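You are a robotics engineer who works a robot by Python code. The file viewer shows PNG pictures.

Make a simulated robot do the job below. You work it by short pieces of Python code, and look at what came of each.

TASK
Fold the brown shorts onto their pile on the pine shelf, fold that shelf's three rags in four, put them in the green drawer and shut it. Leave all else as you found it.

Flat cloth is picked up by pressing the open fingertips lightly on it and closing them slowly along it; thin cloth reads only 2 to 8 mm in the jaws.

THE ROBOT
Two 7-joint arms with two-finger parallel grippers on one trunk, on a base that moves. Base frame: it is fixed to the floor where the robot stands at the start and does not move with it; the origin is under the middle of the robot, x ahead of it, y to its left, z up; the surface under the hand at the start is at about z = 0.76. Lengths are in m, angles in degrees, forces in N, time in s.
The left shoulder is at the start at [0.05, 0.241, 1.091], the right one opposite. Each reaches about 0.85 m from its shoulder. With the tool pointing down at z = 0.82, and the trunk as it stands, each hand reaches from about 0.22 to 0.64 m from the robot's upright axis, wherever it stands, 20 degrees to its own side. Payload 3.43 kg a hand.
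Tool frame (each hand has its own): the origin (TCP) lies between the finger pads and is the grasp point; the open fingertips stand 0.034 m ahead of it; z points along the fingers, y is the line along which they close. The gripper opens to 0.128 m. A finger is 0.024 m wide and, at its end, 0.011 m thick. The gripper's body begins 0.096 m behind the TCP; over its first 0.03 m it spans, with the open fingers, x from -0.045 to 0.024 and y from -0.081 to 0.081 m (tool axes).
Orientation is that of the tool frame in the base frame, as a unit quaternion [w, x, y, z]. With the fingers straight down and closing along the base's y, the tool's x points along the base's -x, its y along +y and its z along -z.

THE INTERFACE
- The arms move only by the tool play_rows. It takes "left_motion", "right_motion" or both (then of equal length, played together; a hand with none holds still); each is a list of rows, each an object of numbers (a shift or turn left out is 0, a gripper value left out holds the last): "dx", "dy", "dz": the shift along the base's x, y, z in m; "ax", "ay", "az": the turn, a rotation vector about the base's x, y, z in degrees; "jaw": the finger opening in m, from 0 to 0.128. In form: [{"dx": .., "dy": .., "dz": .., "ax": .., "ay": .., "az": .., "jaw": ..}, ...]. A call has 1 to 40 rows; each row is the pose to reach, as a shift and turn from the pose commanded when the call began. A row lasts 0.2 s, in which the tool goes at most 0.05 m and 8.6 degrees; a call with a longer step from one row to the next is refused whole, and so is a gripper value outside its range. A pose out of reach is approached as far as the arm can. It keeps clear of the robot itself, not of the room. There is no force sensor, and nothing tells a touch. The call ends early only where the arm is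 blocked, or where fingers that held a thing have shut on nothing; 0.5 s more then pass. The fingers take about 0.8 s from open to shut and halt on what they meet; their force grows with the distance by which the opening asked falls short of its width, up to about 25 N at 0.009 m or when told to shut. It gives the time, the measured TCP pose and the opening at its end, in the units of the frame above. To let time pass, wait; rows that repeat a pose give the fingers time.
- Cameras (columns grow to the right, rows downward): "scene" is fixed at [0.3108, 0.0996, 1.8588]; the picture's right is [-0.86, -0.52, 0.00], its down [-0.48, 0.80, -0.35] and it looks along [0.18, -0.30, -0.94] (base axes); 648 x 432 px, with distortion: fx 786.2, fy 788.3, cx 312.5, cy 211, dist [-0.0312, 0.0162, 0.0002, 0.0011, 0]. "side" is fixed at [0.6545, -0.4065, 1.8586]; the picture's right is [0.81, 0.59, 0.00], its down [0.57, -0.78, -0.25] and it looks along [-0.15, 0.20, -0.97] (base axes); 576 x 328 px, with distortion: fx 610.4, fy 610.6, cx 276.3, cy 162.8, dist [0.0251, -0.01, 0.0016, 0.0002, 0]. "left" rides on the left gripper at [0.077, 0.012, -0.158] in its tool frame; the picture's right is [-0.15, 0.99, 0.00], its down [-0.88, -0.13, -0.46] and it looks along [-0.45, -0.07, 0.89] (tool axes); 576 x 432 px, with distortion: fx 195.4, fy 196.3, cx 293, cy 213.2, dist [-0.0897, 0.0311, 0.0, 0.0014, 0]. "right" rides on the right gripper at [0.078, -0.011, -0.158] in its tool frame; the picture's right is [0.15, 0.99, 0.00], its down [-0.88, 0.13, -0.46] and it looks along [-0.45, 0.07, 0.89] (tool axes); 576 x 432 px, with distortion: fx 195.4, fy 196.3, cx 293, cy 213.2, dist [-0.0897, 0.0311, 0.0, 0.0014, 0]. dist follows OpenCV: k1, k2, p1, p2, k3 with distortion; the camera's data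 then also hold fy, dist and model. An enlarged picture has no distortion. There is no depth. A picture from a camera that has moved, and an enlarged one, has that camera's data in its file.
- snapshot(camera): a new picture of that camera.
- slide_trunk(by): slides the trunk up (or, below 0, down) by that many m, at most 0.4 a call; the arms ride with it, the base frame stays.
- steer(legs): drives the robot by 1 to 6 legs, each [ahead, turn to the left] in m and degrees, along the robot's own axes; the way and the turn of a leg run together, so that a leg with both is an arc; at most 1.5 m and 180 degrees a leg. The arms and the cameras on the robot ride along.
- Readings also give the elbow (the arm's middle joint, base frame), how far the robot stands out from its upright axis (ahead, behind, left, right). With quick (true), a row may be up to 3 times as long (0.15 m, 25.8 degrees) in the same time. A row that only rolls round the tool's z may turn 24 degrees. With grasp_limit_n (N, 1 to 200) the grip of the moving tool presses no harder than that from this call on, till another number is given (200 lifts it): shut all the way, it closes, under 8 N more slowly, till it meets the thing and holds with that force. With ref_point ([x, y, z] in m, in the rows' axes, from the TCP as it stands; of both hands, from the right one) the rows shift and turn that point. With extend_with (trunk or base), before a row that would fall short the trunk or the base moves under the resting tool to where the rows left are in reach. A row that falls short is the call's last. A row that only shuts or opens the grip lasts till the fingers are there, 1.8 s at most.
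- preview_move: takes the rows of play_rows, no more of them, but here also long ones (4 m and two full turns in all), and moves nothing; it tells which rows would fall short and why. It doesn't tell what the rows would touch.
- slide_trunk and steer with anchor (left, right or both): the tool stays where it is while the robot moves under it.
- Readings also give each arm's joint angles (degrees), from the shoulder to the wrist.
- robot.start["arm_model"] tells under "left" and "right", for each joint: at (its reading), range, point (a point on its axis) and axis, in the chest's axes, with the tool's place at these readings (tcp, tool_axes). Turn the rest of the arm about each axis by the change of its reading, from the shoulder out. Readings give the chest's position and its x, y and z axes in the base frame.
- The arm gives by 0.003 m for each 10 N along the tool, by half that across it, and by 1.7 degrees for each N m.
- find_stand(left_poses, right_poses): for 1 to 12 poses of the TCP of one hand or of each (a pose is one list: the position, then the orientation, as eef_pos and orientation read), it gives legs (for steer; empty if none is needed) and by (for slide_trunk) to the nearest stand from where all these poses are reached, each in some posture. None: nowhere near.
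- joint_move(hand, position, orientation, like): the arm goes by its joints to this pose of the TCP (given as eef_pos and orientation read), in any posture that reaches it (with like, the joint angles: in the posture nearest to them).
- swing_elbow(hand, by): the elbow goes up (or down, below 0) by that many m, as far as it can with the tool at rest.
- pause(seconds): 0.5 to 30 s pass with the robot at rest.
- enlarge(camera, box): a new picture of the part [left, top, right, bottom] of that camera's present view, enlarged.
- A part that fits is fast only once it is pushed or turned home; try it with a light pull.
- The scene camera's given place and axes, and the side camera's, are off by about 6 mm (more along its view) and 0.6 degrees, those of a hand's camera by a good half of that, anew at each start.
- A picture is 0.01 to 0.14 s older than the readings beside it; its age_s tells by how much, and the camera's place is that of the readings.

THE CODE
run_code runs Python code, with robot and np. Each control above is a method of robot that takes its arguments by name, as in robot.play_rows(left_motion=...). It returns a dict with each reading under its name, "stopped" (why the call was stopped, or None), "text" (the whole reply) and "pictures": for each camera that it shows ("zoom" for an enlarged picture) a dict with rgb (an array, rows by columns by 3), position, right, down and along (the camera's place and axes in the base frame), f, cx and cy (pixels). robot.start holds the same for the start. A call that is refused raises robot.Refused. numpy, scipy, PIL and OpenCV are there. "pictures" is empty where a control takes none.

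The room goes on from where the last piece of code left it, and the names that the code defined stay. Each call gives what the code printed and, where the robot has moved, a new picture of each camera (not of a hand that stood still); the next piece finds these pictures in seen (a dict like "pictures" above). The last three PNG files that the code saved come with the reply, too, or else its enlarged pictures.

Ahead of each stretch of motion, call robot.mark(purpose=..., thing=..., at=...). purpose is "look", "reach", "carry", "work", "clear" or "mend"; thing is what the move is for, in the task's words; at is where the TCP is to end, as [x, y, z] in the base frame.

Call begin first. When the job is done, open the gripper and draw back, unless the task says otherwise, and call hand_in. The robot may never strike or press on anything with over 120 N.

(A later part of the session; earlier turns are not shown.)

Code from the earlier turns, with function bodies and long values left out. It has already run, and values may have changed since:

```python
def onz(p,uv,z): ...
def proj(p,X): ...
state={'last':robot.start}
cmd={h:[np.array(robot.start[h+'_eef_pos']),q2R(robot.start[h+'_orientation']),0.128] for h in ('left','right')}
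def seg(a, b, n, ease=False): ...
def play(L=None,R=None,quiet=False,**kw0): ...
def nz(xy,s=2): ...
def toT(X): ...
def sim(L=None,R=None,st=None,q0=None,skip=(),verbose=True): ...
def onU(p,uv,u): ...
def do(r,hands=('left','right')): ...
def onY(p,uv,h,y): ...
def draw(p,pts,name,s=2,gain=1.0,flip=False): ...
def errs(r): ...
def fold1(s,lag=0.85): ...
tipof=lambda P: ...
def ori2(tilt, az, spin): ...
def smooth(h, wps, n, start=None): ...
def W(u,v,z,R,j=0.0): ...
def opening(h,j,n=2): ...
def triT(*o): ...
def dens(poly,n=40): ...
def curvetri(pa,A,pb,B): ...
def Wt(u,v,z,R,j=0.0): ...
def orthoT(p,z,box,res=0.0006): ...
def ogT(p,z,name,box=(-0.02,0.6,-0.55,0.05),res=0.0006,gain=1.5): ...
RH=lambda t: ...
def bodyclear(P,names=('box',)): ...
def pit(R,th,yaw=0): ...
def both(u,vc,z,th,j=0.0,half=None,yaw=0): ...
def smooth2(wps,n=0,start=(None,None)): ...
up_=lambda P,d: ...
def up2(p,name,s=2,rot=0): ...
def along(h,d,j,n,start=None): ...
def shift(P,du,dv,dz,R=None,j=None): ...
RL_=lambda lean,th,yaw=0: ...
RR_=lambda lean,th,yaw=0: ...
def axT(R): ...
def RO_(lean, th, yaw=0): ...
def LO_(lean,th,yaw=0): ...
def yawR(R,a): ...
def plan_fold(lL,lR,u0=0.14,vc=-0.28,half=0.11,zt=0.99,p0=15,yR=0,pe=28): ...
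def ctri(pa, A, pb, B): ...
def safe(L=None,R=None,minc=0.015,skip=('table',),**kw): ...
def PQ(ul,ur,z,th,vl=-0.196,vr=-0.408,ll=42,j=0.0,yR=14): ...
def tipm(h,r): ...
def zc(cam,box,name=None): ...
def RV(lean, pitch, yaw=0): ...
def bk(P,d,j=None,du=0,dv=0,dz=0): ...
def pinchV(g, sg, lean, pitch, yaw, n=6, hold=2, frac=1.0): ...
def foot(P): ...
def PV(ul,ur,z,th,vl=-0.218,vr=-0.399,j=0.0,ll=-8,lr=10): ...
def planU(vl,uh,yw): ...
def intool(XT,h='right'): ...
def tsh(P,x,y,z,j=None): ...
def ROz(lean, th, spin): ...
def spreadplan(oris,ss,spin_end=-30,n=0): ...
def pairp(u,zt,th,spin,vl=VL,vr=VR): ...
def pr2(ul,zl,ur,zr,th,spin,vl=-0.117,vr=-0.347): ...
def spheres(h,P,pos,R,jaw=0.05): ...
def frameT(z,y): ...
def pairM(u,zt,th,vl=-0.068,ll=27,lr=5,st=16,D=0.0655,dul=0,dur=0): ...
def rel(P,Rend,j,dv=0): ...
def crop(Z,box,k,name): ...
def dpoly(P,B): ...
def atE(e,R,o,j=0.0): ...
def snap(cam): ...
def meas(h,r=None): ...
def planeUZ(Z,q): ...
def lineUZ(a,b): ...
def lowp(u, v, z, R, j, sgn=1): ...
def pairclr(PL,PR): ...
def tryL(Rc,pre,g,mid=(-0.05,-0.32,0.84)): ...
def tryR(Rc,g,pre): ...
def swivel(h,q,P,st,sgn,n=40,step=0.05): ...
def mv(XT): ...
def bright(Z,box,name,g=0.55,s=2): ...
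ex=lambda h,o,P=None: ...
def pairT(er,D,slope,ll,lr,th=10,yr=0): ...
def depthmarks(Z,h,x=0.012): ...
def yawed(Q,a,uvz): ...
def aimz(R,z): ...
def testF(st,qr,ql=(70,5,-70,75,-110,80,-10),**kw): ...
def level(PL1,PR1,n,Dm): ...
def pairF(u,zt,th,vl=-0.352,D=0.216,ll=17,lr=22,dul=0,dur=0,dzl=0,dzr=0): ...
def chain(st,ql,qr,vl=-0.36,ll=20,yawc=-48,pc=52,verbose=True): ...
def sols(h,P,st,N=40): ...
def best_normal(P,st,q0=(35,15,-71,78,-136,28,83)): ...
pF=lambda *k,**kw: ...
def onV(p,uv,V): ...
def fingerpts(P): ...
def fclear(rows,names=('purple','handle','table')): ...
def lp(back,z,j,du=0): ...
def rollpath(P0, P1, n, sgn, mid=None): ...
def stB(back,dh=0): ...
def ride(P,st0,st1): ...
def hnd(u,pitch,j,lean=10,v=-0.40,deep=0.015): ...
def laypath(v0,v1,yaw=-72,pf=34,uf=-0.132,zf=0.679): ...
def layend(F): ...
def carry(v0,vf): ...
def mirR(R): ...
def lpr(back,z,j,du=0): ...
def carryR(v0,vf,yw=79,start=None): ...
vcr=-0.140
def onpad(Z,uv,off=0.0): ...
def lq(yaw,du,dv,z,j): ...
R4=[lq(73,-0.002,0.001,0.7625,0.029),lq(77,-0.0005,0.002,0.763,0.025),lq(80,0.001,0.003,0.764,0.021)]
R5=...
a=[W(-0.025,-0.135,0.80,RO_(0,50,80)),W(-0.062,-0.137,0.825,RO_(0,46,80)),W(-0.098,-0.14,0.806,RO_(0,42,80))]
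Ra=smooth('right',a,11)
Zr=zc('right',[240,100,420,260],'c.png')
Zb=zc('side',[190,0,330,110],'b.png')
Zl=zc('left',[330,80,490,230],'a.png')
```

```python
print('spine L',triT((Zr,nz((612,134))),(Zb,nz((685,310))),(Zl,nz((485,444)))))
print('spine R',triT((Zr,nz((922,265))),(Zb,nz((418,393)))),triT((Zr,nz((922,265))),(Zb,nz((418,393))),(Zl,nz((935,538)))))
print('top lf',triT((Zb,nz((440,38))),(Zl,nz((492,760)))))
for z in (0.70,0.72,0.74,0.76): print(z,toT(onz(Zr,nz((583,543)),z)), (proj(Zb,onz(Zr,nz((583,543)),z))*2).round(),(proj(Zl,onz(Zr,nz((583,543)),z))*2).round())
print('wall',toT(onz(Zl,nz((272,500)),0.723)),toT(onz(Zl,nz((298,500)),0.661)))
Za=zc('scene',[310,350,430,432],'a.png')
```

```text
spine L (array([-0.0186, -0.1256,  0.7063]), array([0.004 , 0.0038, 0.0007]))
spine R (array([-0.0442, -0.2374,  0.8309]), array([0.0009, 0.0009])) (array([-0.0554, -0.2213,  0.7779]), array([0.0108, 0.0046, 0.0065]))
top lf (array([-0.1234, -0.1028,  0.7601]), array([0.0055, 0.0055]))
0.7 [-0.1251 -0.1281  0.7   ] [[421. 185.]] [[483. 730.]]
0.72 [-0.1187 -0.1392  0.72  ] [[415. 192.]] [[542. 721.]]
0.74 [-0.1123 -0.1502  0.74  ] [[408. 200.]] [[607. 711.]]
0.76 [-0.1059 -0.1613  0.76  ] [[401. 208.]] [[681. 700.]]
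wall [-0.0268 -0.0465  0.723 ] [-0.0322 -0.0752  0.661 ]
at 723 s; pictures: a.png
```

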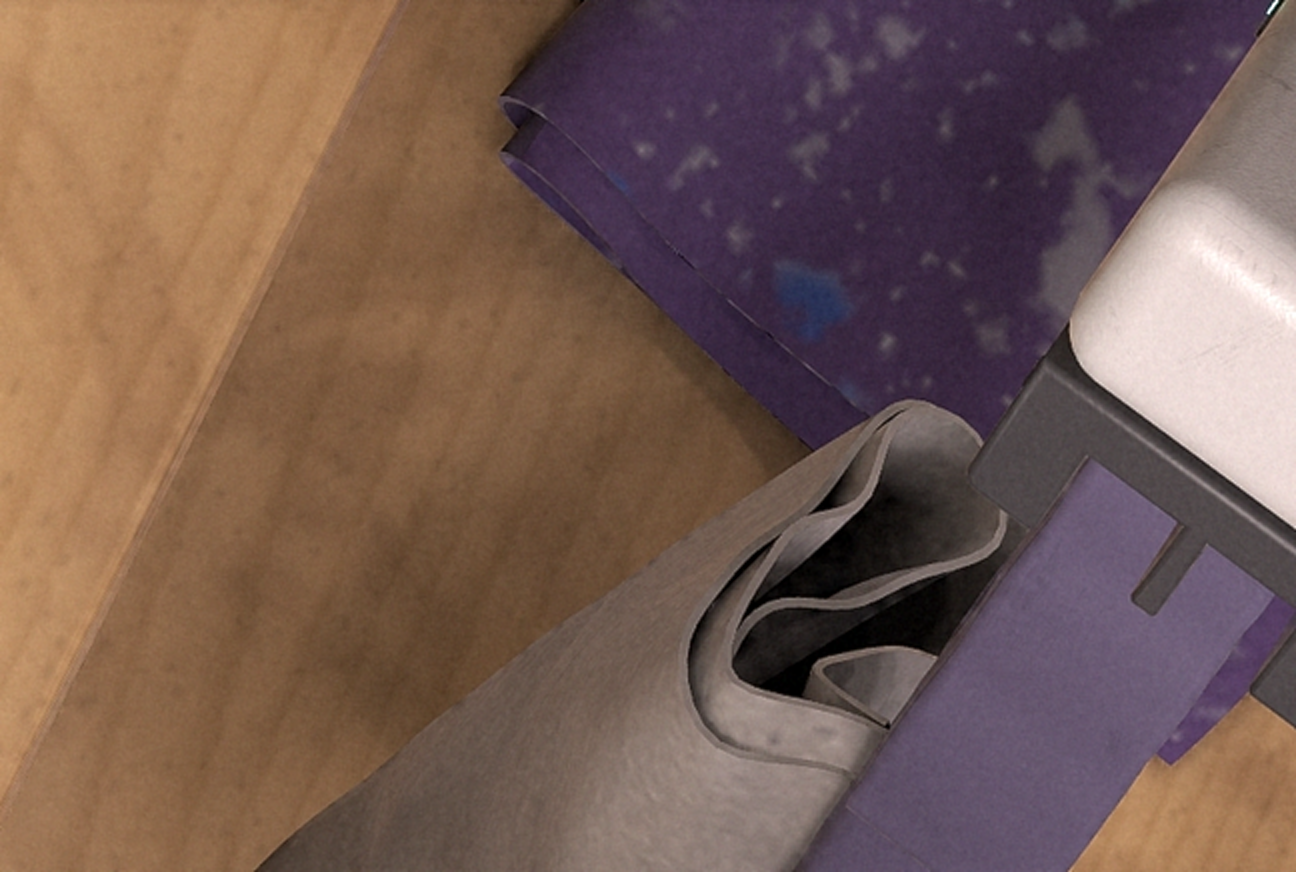

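```python
print('spine R',triT((Za,nz((915,402))),(Zb,nz((418,393)))),triT((Za,nz((915,402))),(Zb,nz((418,393))),(Zr,nz((922,265)))),triT((Za,nz((915,402))),(Zl,nz((935,538)))))
Zl2=snap('left'); Zs=snap('side')
print(toT(tipof(cmd['right'])))
```

```text
spine R (array([-0.0735, -0.2158,  0.7559]), array([0.0077, 0.0077])) (array([-0.0627, -0.2187,  0.768 ]), array([0.0173, 0.0024, 0.0177])) (array([-0.0707, -0.2181,  0.7766]), array([0.0092, 0.0092]))
[-0.098 -0.14   0.806]
at 723 s; pictures: none, as the robot has not moved
```

```python
b=[W(-0.086,-0.108,0.782,RO_(0,43,78)),W(-0.084,-0.102,0.760,RO_(0,42,77))]
Rb=smooth('right',b,6)
safe(R=Rb,skip=('table','white'))
r=play(R=Rb); print(meas('right'))
Zr=zc('right',[240,100,420,260],'c.png'); Zb=zc('side',[190,0,330,110],'b.png'); Zl=zc('left',[330,80,490,230],'a.png')
```

```text
{'r.white': (0.035, 5)} n 6
  q {'left': array([ 106.,   64., -123.,  113., -102.,   64.,   59.]), 'right': array([  42.,   12.,  -71.,   76., -113.,   48.,   53.])}
t 724.7 stopped None base [-0.1752, -0.081, -3.8] chest [-0.1762, -0.0814, 1.2323] out [0.53, 0.28, 0.58, 0.35]
  left [0.2979, 0.2135, 0.9302] z_t [ 0.2   0.01 -0.98] gap 0.0504 elbow [0.056, 0.417, 1.262] q [105.6, 64.3, -122.6, 112.9, -101.5, 63.8, 59.1]
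  right [0.2704, 0.0078, 0.7874] z_t [ 0.1   0.66 -0.75] gap 0.0042 elbow [0.064, -0.382, 1.008] q [42.1, 11.4, -71.1, 75.8, -113.2, 48.0, 53.2]
[-0.      0.0003  0.0021]
at 725 s; pictures: scene, right, side, c.png, b.png, a.png
```

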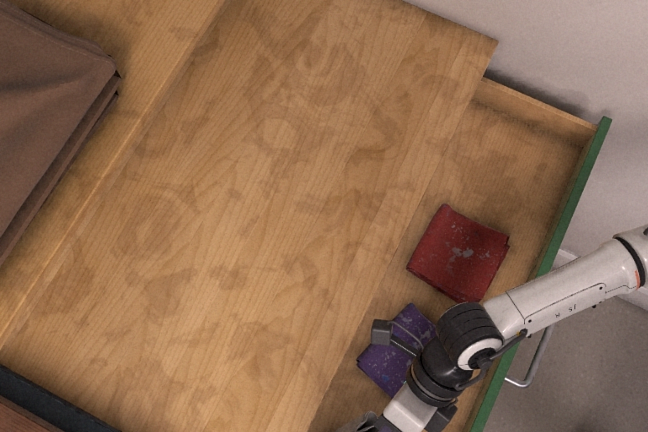

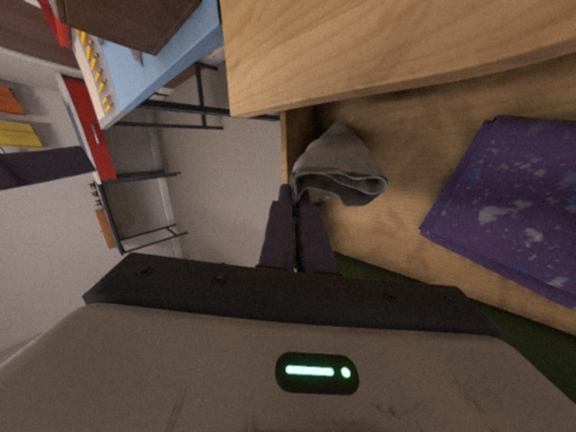

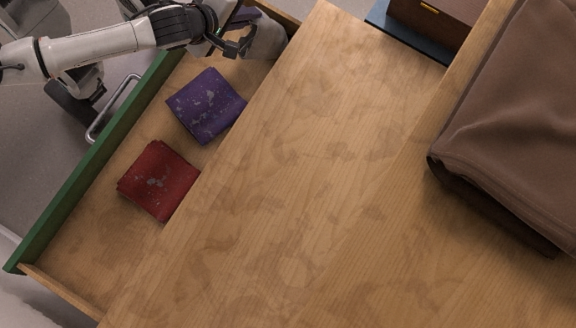

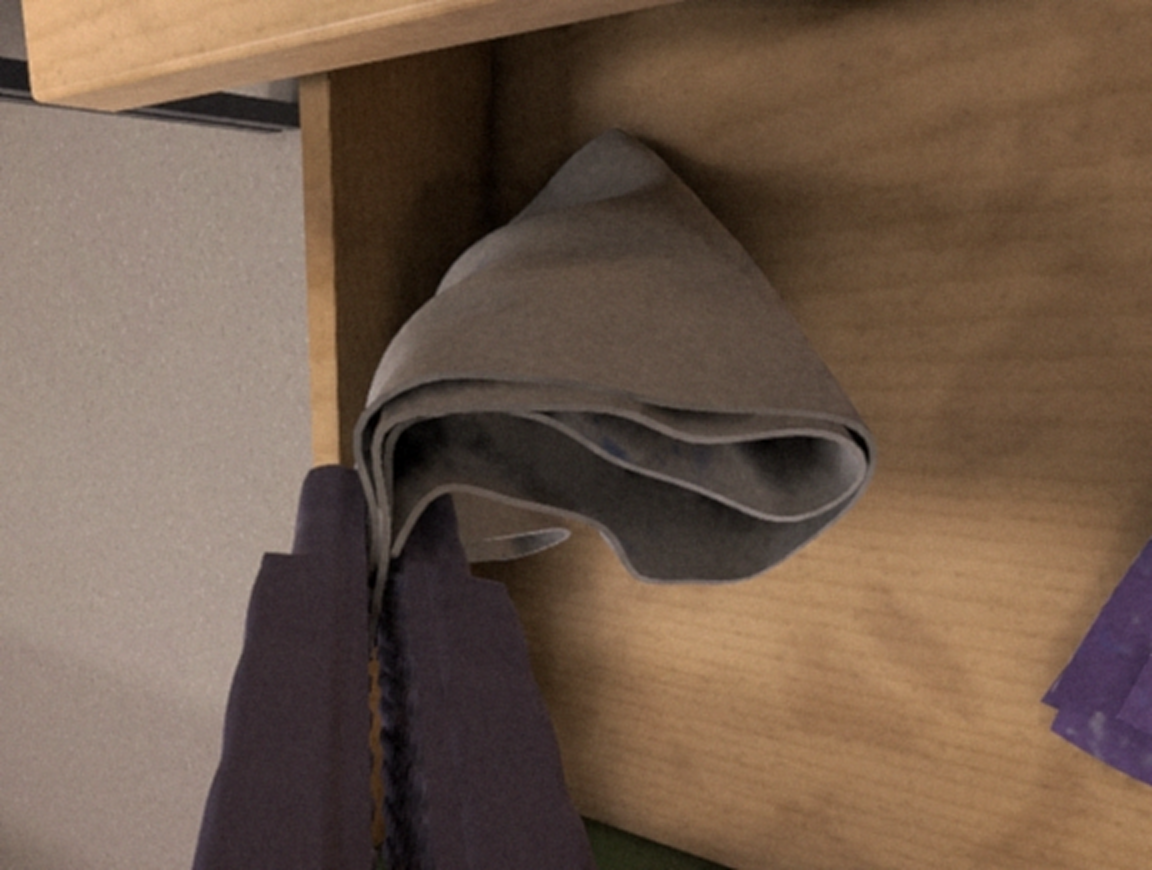

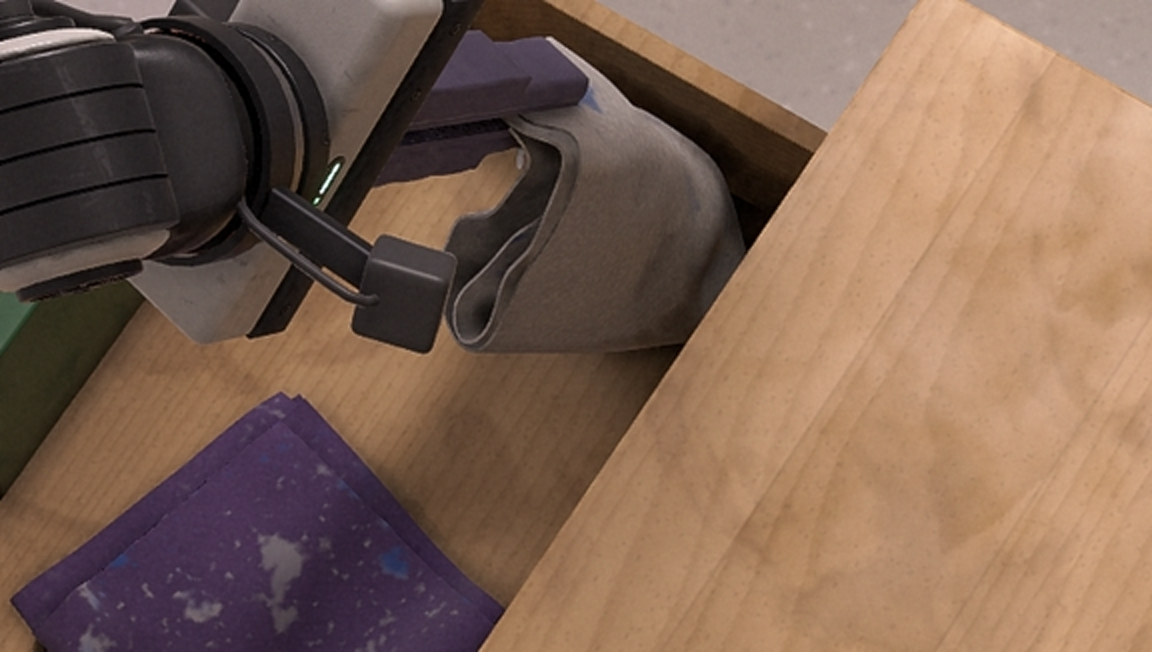

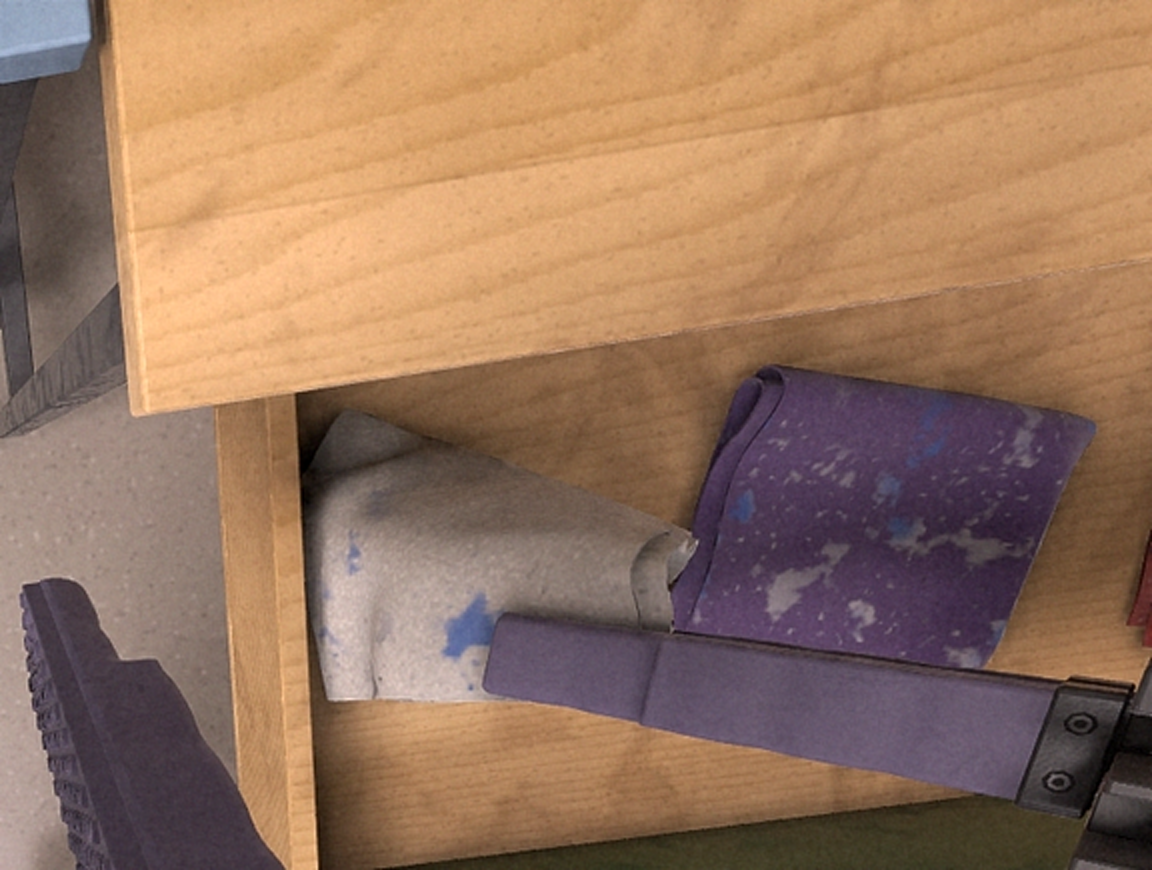

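```python
print('spine L',toT(onz(Zr,nz((615,130)),0.668)),toT(onz(Zl,nz((345,410)),0.668)))
print('spine R',triT((Zr,nz((872,455))),(Zl,nz((695,543)))),triT((Zb,nz((465,348))),(Zl,nz((695,543)))),triT((Zr,nz((872,455))),(Zb,nz((465,348))),(Zl,nz((695,543)))))
print('lower lf',toT(onz(Zr,nz((570,533)),0.665)),toT(onz(Zb,nz((521,165)),0.665)))
print('top lf',[ (z,toT(onz(Zl,nz((328,698)),z)).round(3)) for z in (0.68,0.70,0.72)])
```

```text
spine L [-0.0022 -0.1009  0.668 ] [-0.0008 -0.0921  0.668 ]
spine R (array([-0.063 , -0.1846,  0.728 ]), array([0.0021, 0.0021])) (array([-0.0645, -0.1826,  0.7327]), array([0.0044, 0.0044])) (array([-0.0648, -0.1837,  0.7312]), array([0.0016, 0.0046, 0.0044]))
lower lf [-0.1043 -0.0911  0.665 ] [-0.1108 -0.0891  0.665 ]
top lf [(0.68, array([-0.11 , -0.077,  0.68 ])), (0.7, array([-0.105, -0.07 ,  0.7  ])), (0.72, array([-0.099, -0.064,  0.72 ]))]
at 725 s; pictures: none, as the robot has not moved
```

```python
c=[W(-0.080,-0.135,0.752,RO_(0,42,79)),W(-0.088,-0.158,0.732,RO_(0,40,80)),W(-0.104,-0.168,0.708,RO_(0,38,80))]
Rcc=smooth('right',c,9)
safe(R=Rcc,skip=('table','white'))
r=play(R=Rcc); print(meas('right'))
Zr=zc('right',[220,80,420,260],'c.png'); Zb=zc('side',[190,0,330,110],'b.png'); Zl=zc('left',[330,80,490,230],'a.png')
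```

```text
{'r.white': (0.03, 2), 'r.dfloor': (0.04, 8), 'r.purple': (0.025, 8)} n 9
  q {'left': array([ 106.,   64., -123.,  113., -102.,   64.,   59.]), 'right': array([  39.,   18.,  -72.,   74., -108.,   48.,   42.])}
t 728.1 stopped None base [-0.1752, -0.081, -3.8] chest [-0.1762, -0.0813, 1.2323] out [0.53, 0.28, 0.58, 0.39]
  left [0.2979, 0.2136, 0.9302] z_t [ 0.2   0.01 -0.98] gap 0.0504 elbow [0.056, 0.417, 1.262] q [105.6, 64.4, -122.6, 112.9, -101.5, 63.9, 59.1]
  right [0.257, -0.0578, 0.7376] z_t [ 0.06  0.62 -0.79] gap 0.0042 elbow [0.046, -0.416, 1.003] q [39.2, 17.9, -71.5, 74.7, -108.2, 47.9, 42.1]
[0.0002 0.0004 0.0028]
at 728 s; pictures: scene, right, side, c.png, b.png, a.png
```

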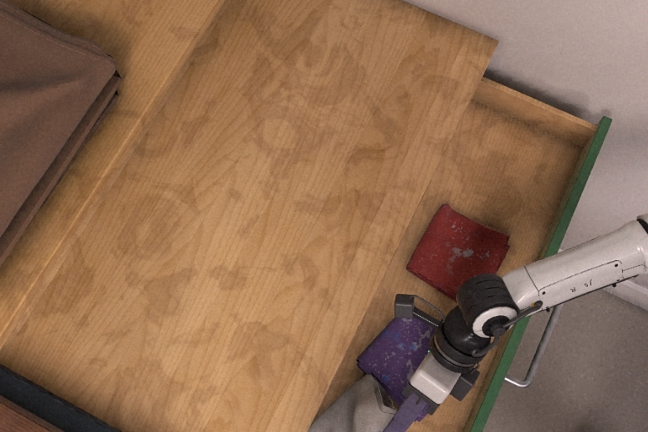

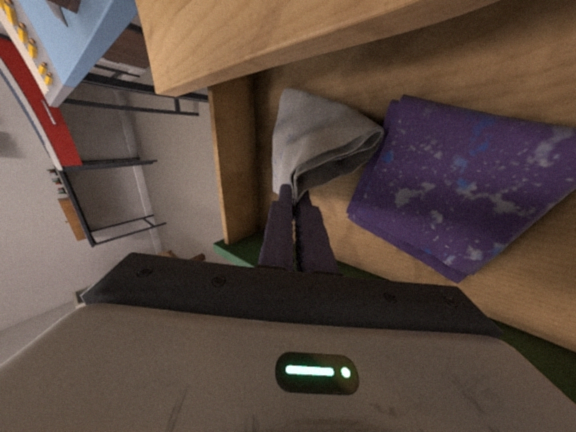

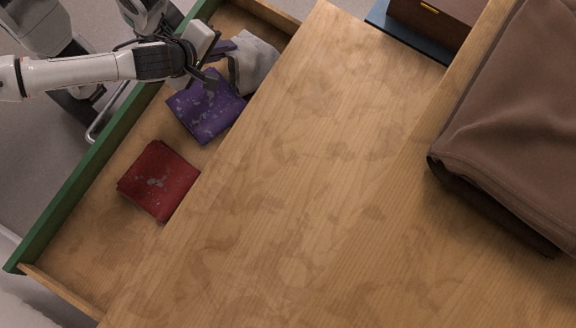

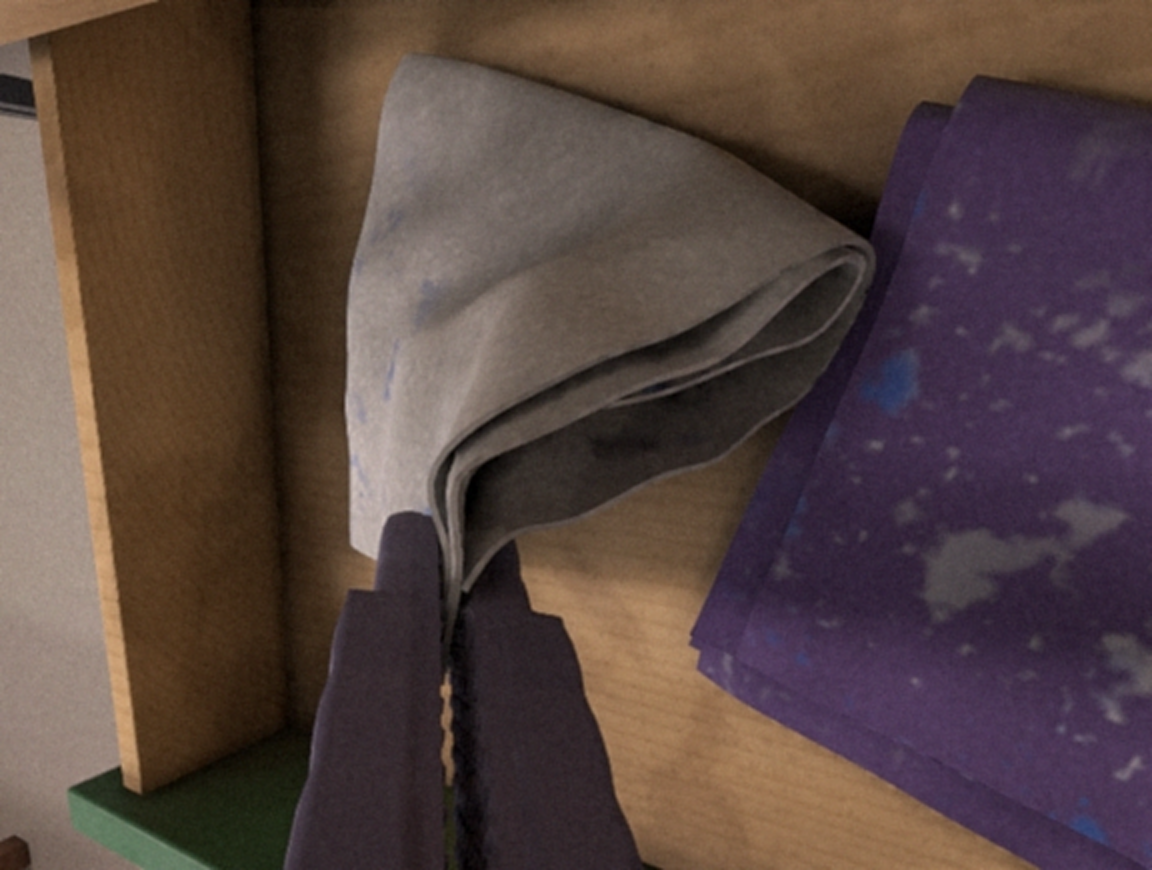

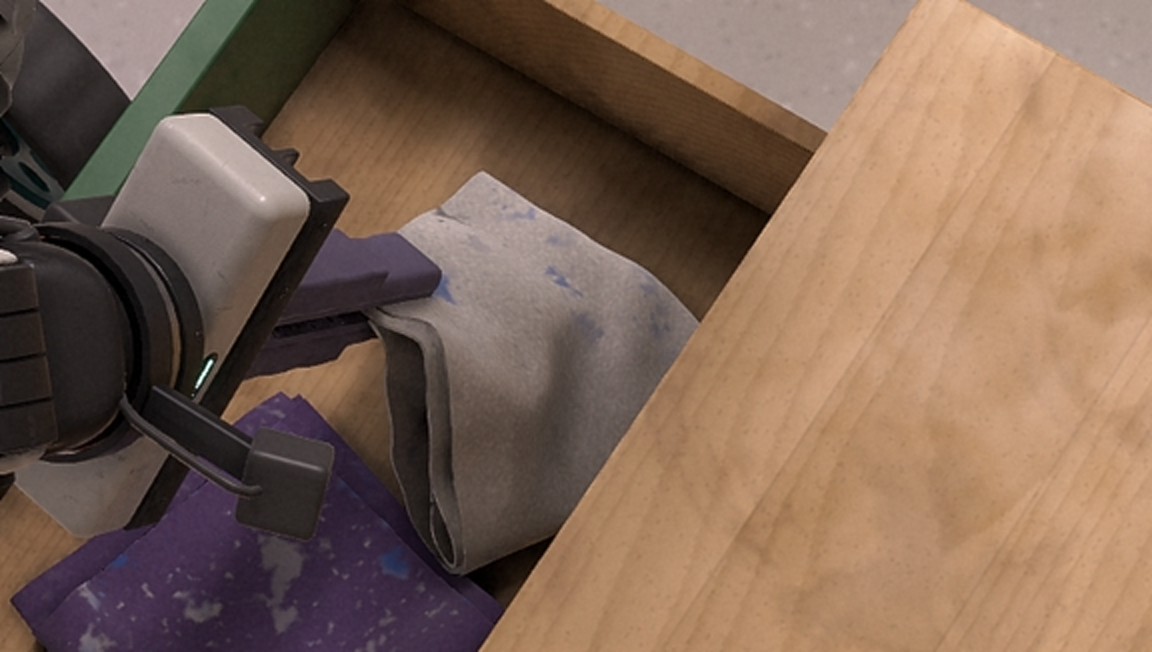

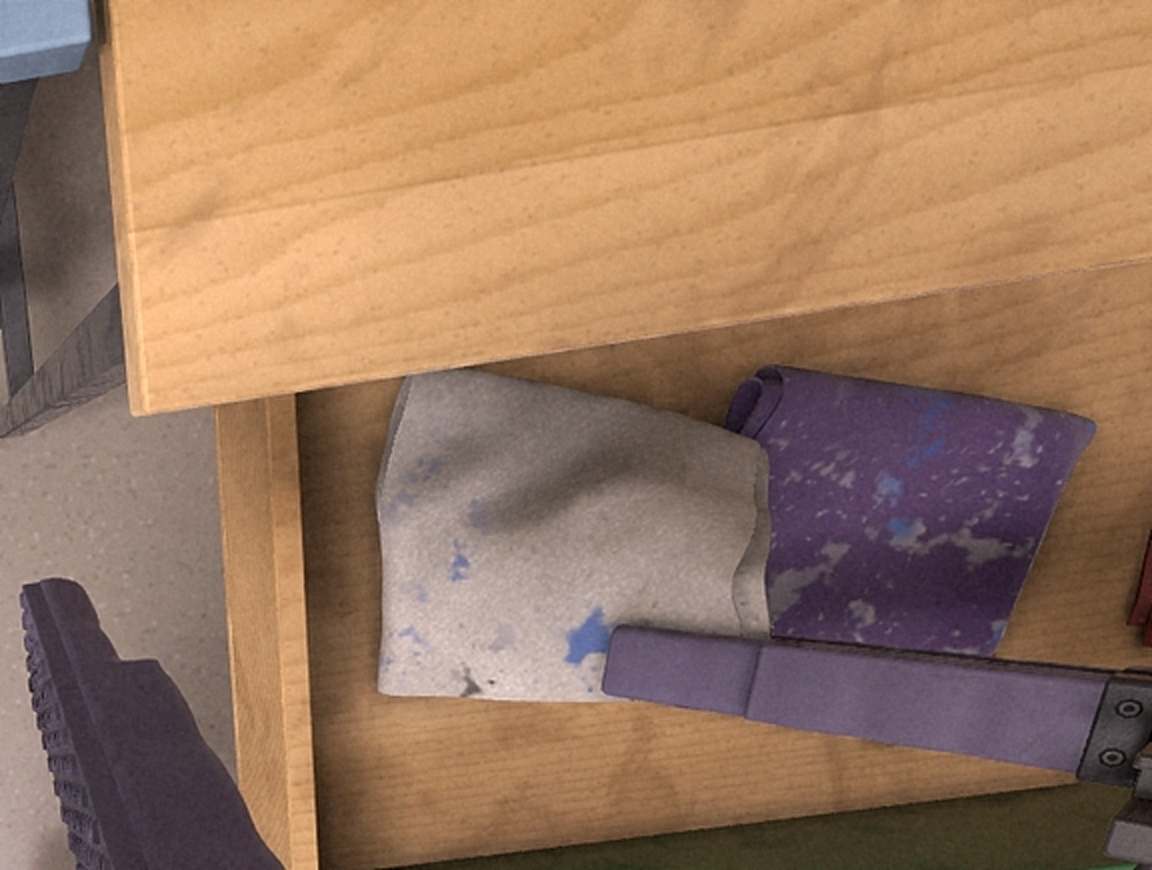

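```python
print('S_L',toT(onz(Zr,nz((410,57)),0.672)),'S_R',triT((Zb,nz((456,572))),(Zl,nz((762,447)))),'top lf',triT((Zb,nz((483,172))),(Zl,nz((380,692)))))
d=[W(-0.122,-0.167,0.697,RO_(0,36,81)),W(-0.138,-0.168,0.690,RO_(0,35,82))]
Rd=smooth('right',d,6)
safe(R=Rd,skip=('table','white','purple','dfloor'),minc=0.012)
sim(R=Rd+[W(-0.138,-0.166,0.678,RO_(0,36,82))])
```

```text
S_L [ 0.0092 -0.1267  0.672 ] S_R (array([-0.0384, -0.2375,  0.6833]), array([0.0025, 0.0025])) top lf (array([-0.1153, -0.1014,  0.6718]), array([0.0033, 0.0033]))
{'r.dfront': (0.032, 5), 'r.dfloor': (0.022, 5), 'r.purple': (0.015, 5)} n 6
  q {'left': array([ 106.,   64., -123.,  113., -102.,   64.,   59.]), 'right': array([  37.,   19.,  -75.,   78., -114.,   48.,   46.])}
{'r.dfront': (0.021, 6), 'r.dfloor': (0.01, 6), 'r.purple': (0.015, 5)} n 7
  q {'left': array([ 106.,   64., -123.,  113., -102.,   64.,   59.]), 'right': array([  36.,   18.,  -74.,   76., -112.,   46.,   43.])}
at 728 s; pictures: none, as the robot has not moved
```

```python
r=play(R=Rd); print(meas('right'))
Zr=zc('right',[220,60,420,240],'c.png'); Zb=zc('side',[190,0,330,110],'b.png'); Zl=zc('left',[330,80,490,230],'a.png')
```

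```text
t 729.8 stopped None base [-0.1752, -0.081, -3.8] chest [-0.1762, -0.0813, 1.2323] out [0.52, 0.28, 0.58, 0.39]
  left [0.2979, 0.2136, 0.9302] z_t [ 0.2   0.01 -0.98] gap 0.0504 elbow [0.056, 0.417, 1.262] q [105.6, 64.4, -122.6, 112.9, -101.5, 63.8, 59.1]
  right [0.2237, -0.0594, 0.72] z_t [ 0.04  0.57 -0.82] gap 0.0042 elbow [0.036, -0.422, 0.998] q [37.3, 19.2, -74.5, 78.8, -113.9, 48.1, 46.9]
[-0.     -0.0001  0.0021]
at 730 s; pictures: scene, right, side, c.png, b.png, a.png
```

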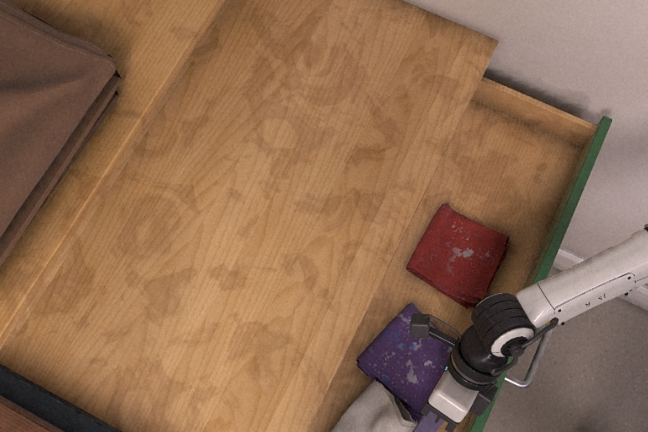

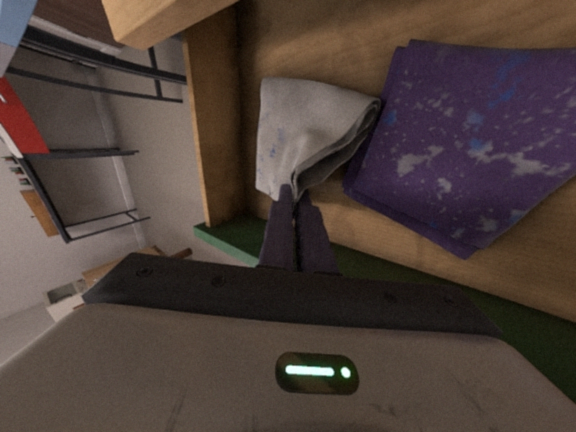

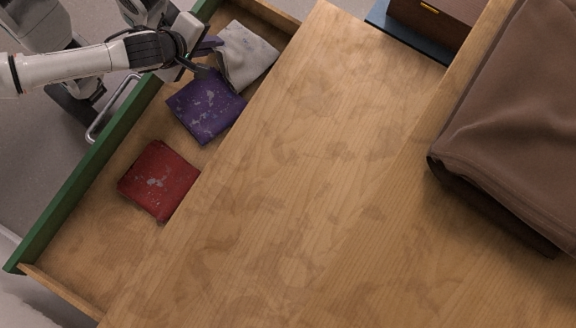

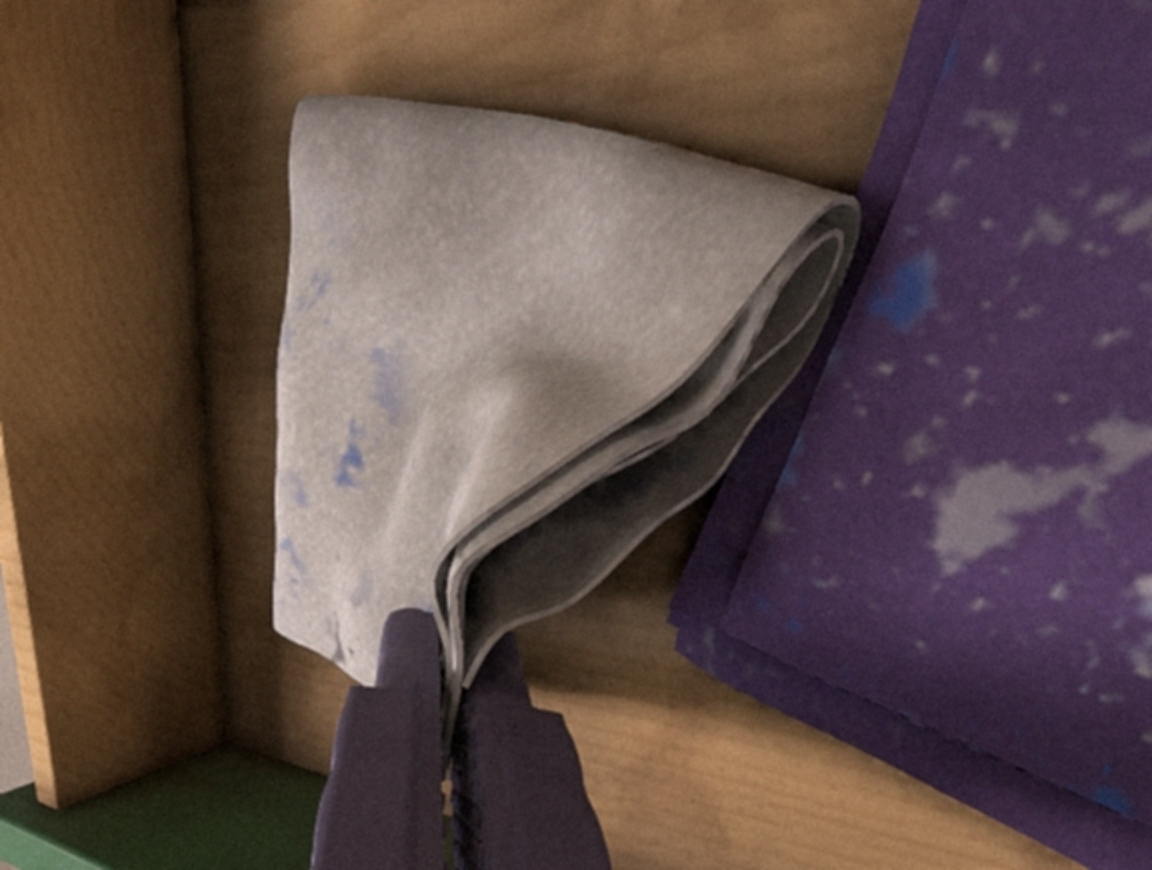

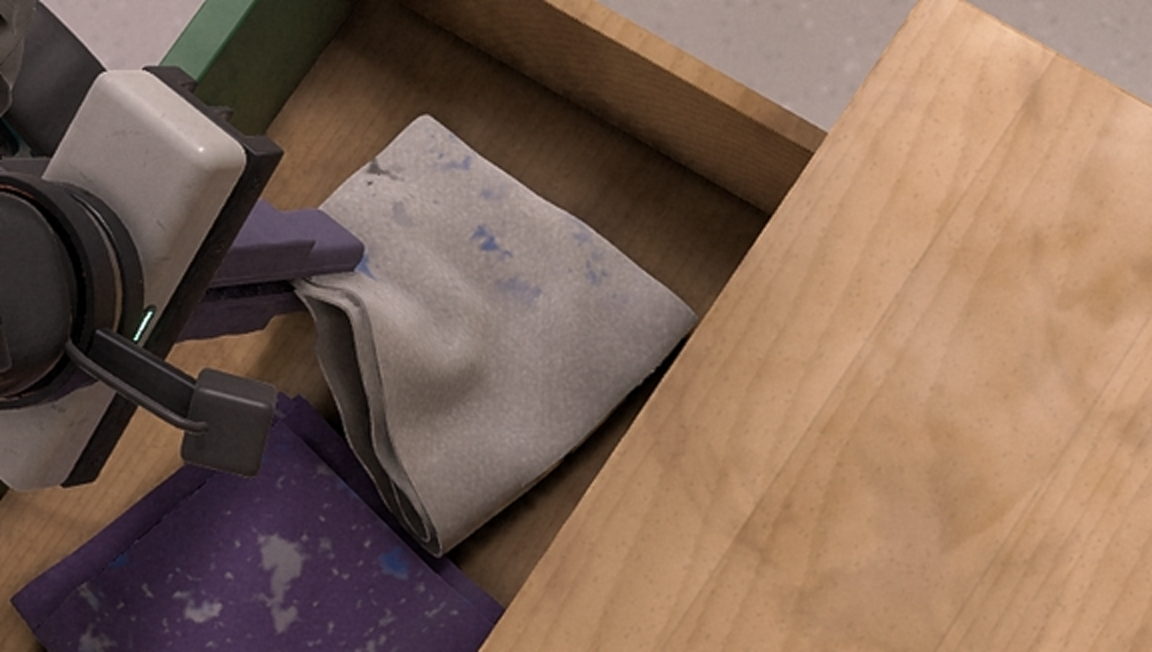

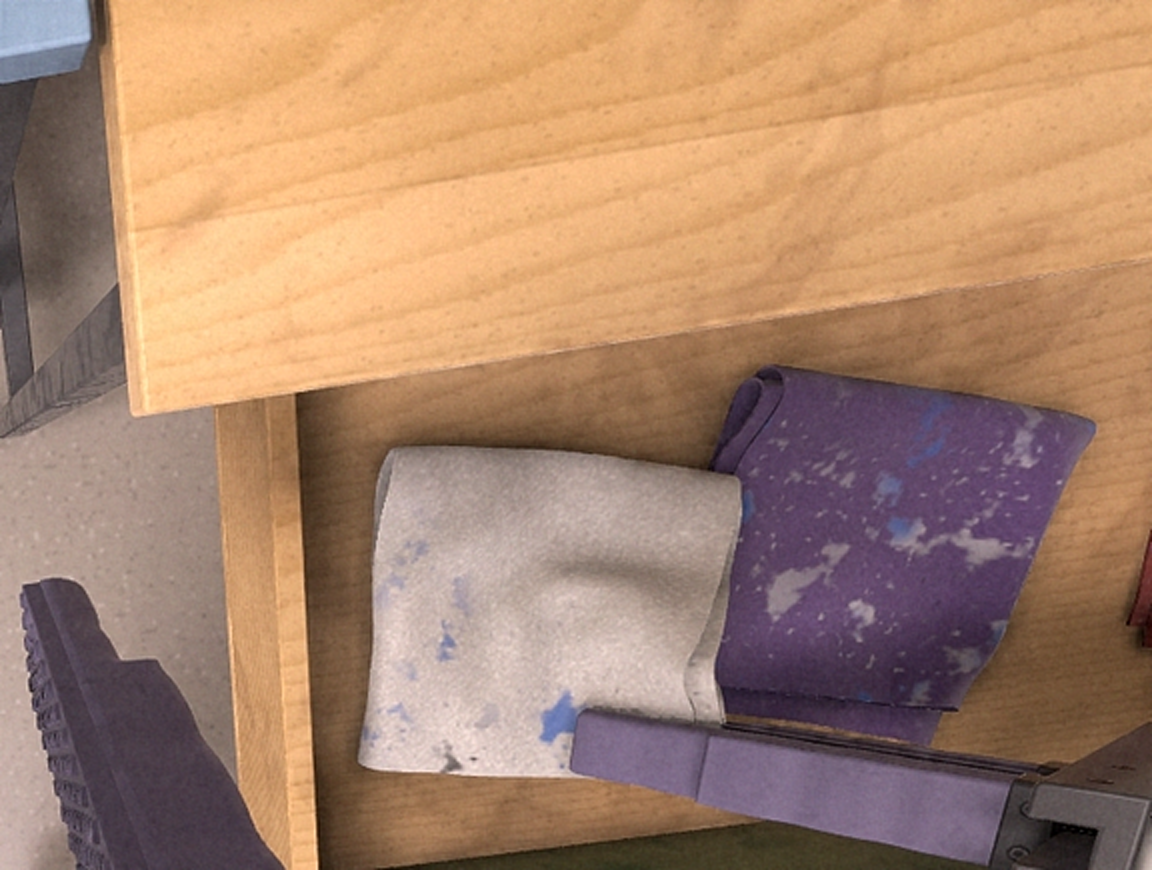

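```python
FR=W(-0.137,-0.166,0.679,RO_(0,36,82))
Re=seg(cmd['right'],FR,2)
Rr_=[shift(FR,0,0.0,0.002,j=0.012),shift(FR,-0.001,-0.004,0.004,j=0.016),shift(FR,-0.002,-0.021,0.007,j=0.016),shift(FR,-0.003,-0.042,0.013,j=0.016),shift(FR,-0.002,-0.062,0.03,j=0.018),shift(FR,0.004,-0.082,0.062,j=0.024)]
safe(R=Re+Rr_,skip=('table','white','purple','dfloor'),minc=0.012)
print(fclear(Re+Rr_,('dfloor','dfront')))
r=play(R=Re,quiet=True); assert not state['bad']
robot.mark(purpose='clear',thing='white rag',at=[float(x) for x in Rr_[-1][0]])
r=play(R=Rr_)
Zr=zc('right',[190,70,410,250],'c.png'); Zb=zc('side',[190,0,330,110],'b.png'); Zl=zc('left',[340,130,460,230],'a.png')
```

```text
{'r.dfront': (0.022, 1), 'r.dfloor': (0.01, 2), 'r.purple': (-0.011, 4)} n 8
  q {'left': array([ 106.,   64., -123.,  113., -102.,   64.,   59.]), 'right': array([  39.,   33.,  -70.,   90., -105.,   52.,   42.])}
{'dfloor': (0.009, 2), 'dfront': (0.0358, 5)}
t 732.4 stopped None base [-0.1752, -0.081, -3.8] chest [-0.1762, -0.0812, 1.2323] out [0.52, 0.28, 0.58, 0.46]
  left [0.2979, 0.2138, 0.9301] z_t [ 0.2   0.01 -0.98] gap 0.0504 elbow [0.056, 0.417, 1.262] q [105.6, 64.4, -122.6, 112.9, -101.5, 63.9, 59.1]
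  right [0.2353, -0.1387, 0.7712] z_t [ 0.04  0.58 -0.81] gap 0.0241 elbow [0.023, -0.489, 1.028] q [39.5, 32.8, -69.9, 90.0, -105.2, 52.9, 42.1]
at 732 s; pictures: scene, right, side, c.png, b.png, a.png
```

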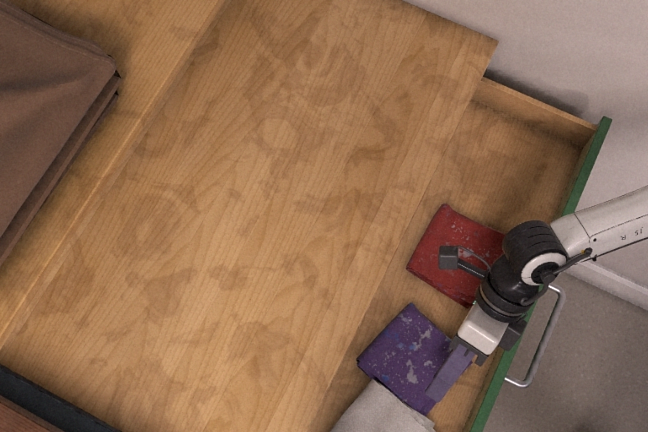

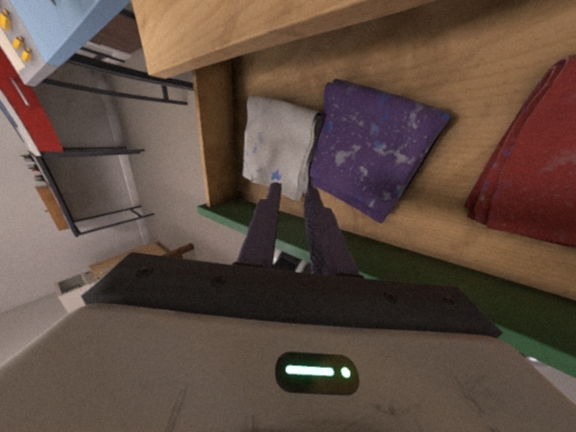

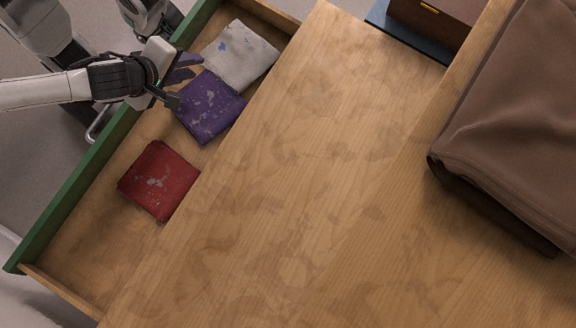

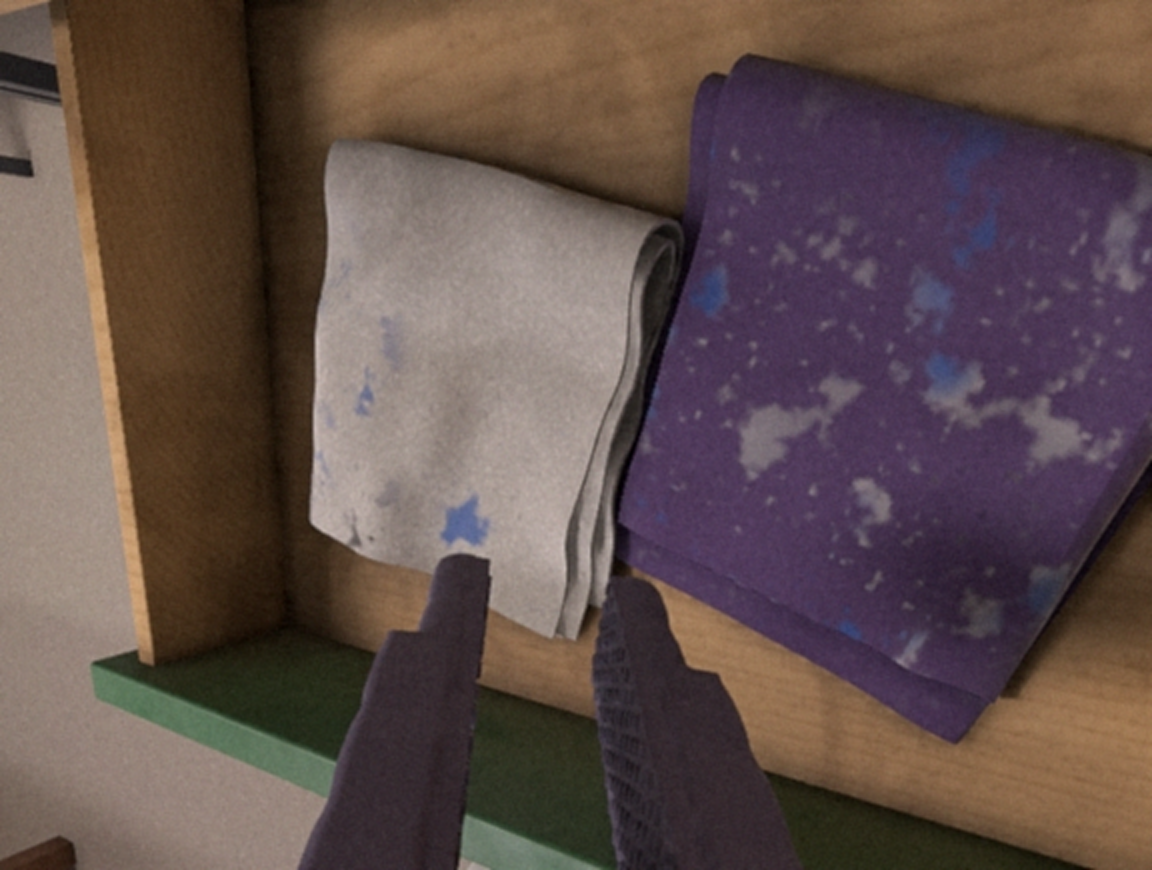

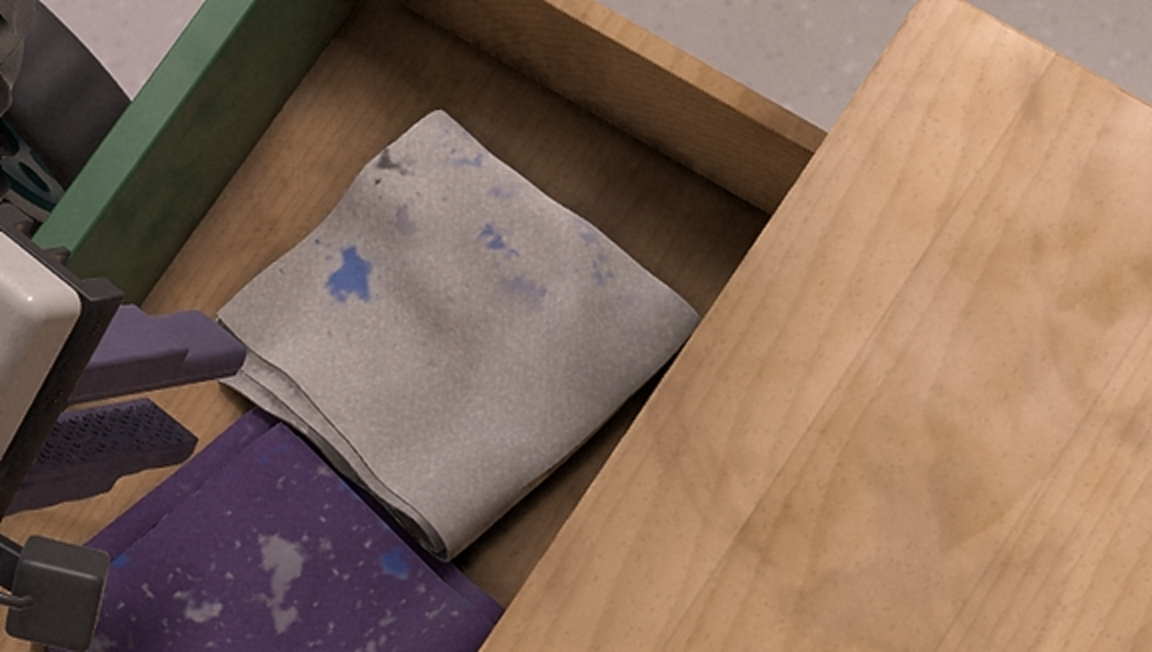

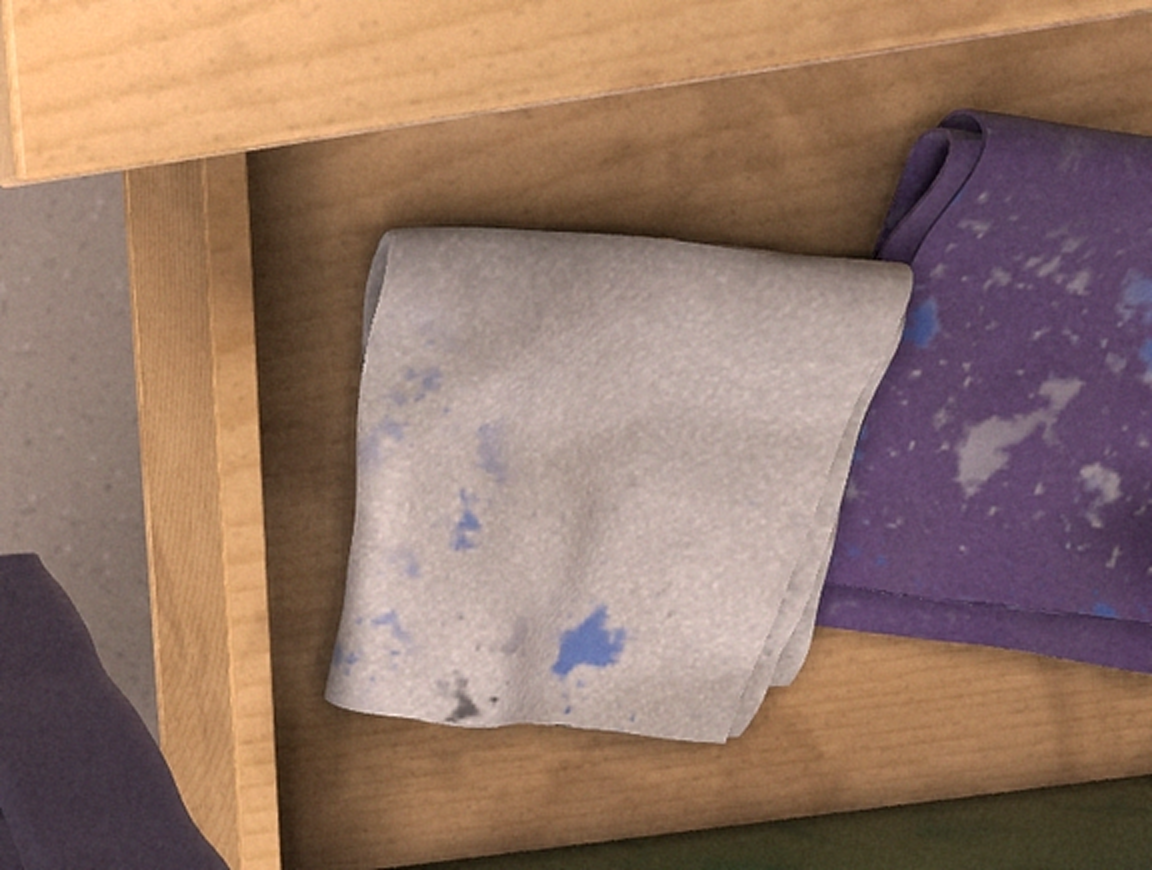

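```python
pts={'blue':((463,522),(348,275),(590,645)),'grey':((352,532),(385,163),(462,703)),'b2':((365,402),(490,237),(465,535)),'lf':((311,524),(441,110),(327,700)),'rf':((556,637),(217,318),(724,742)),'sl':((335,143),(698,316),(388,232)),'sr':((672,222),(447,560),(912,266)),'b3':((390,345),(527,290),(492,450))}
for k,(a,b,c) in pts.items(): print(k,triT((Zr,nz(a)),(Zb,nz(b)),(Zl,nz(c))))
Zl2=zc('left',[365,145,425,220],'a.png'); Zr2=zc('right',[235,90,335,205],'c.png'); Za=zc('scene',[320,370,440,432],'b.png')
```

```text
blue (array([-0.1346, -0.1599,  0.6682]), array([0.0023, 0.0042, 0.0019]))
grey (array([-0.1424, -0.1202,  0.6814]), array([0.0026, 0.0047, 0.0021]))
b2 (array([-0.0974, -0.1235,  0.6766]), array([0.0022, 0.0037, 0.0016]))
lf (array([-0.1418, -0.0884,  0.6717]), array([0.0011, 0.0031, 0.0041]))
rf (array([-0.168 , -0.1978,  0.6648]), array([0.0016, 0.0028, 0.0012]))
sl (array([-0.0189, -0.1082,  0.6711]), array([0.0023, 0.0045, 0.0026]))
sr (array([-0.0449, -0.2346,  0.6751]), array([0.0018, 0.0031, 0.0018]))
b3 (array([-0.0774, -0.1323,  0.6725]), array([0.0008, 0.0028, 0.0021]))
at 732 s; pictures: a.png, c.png, b.png
```

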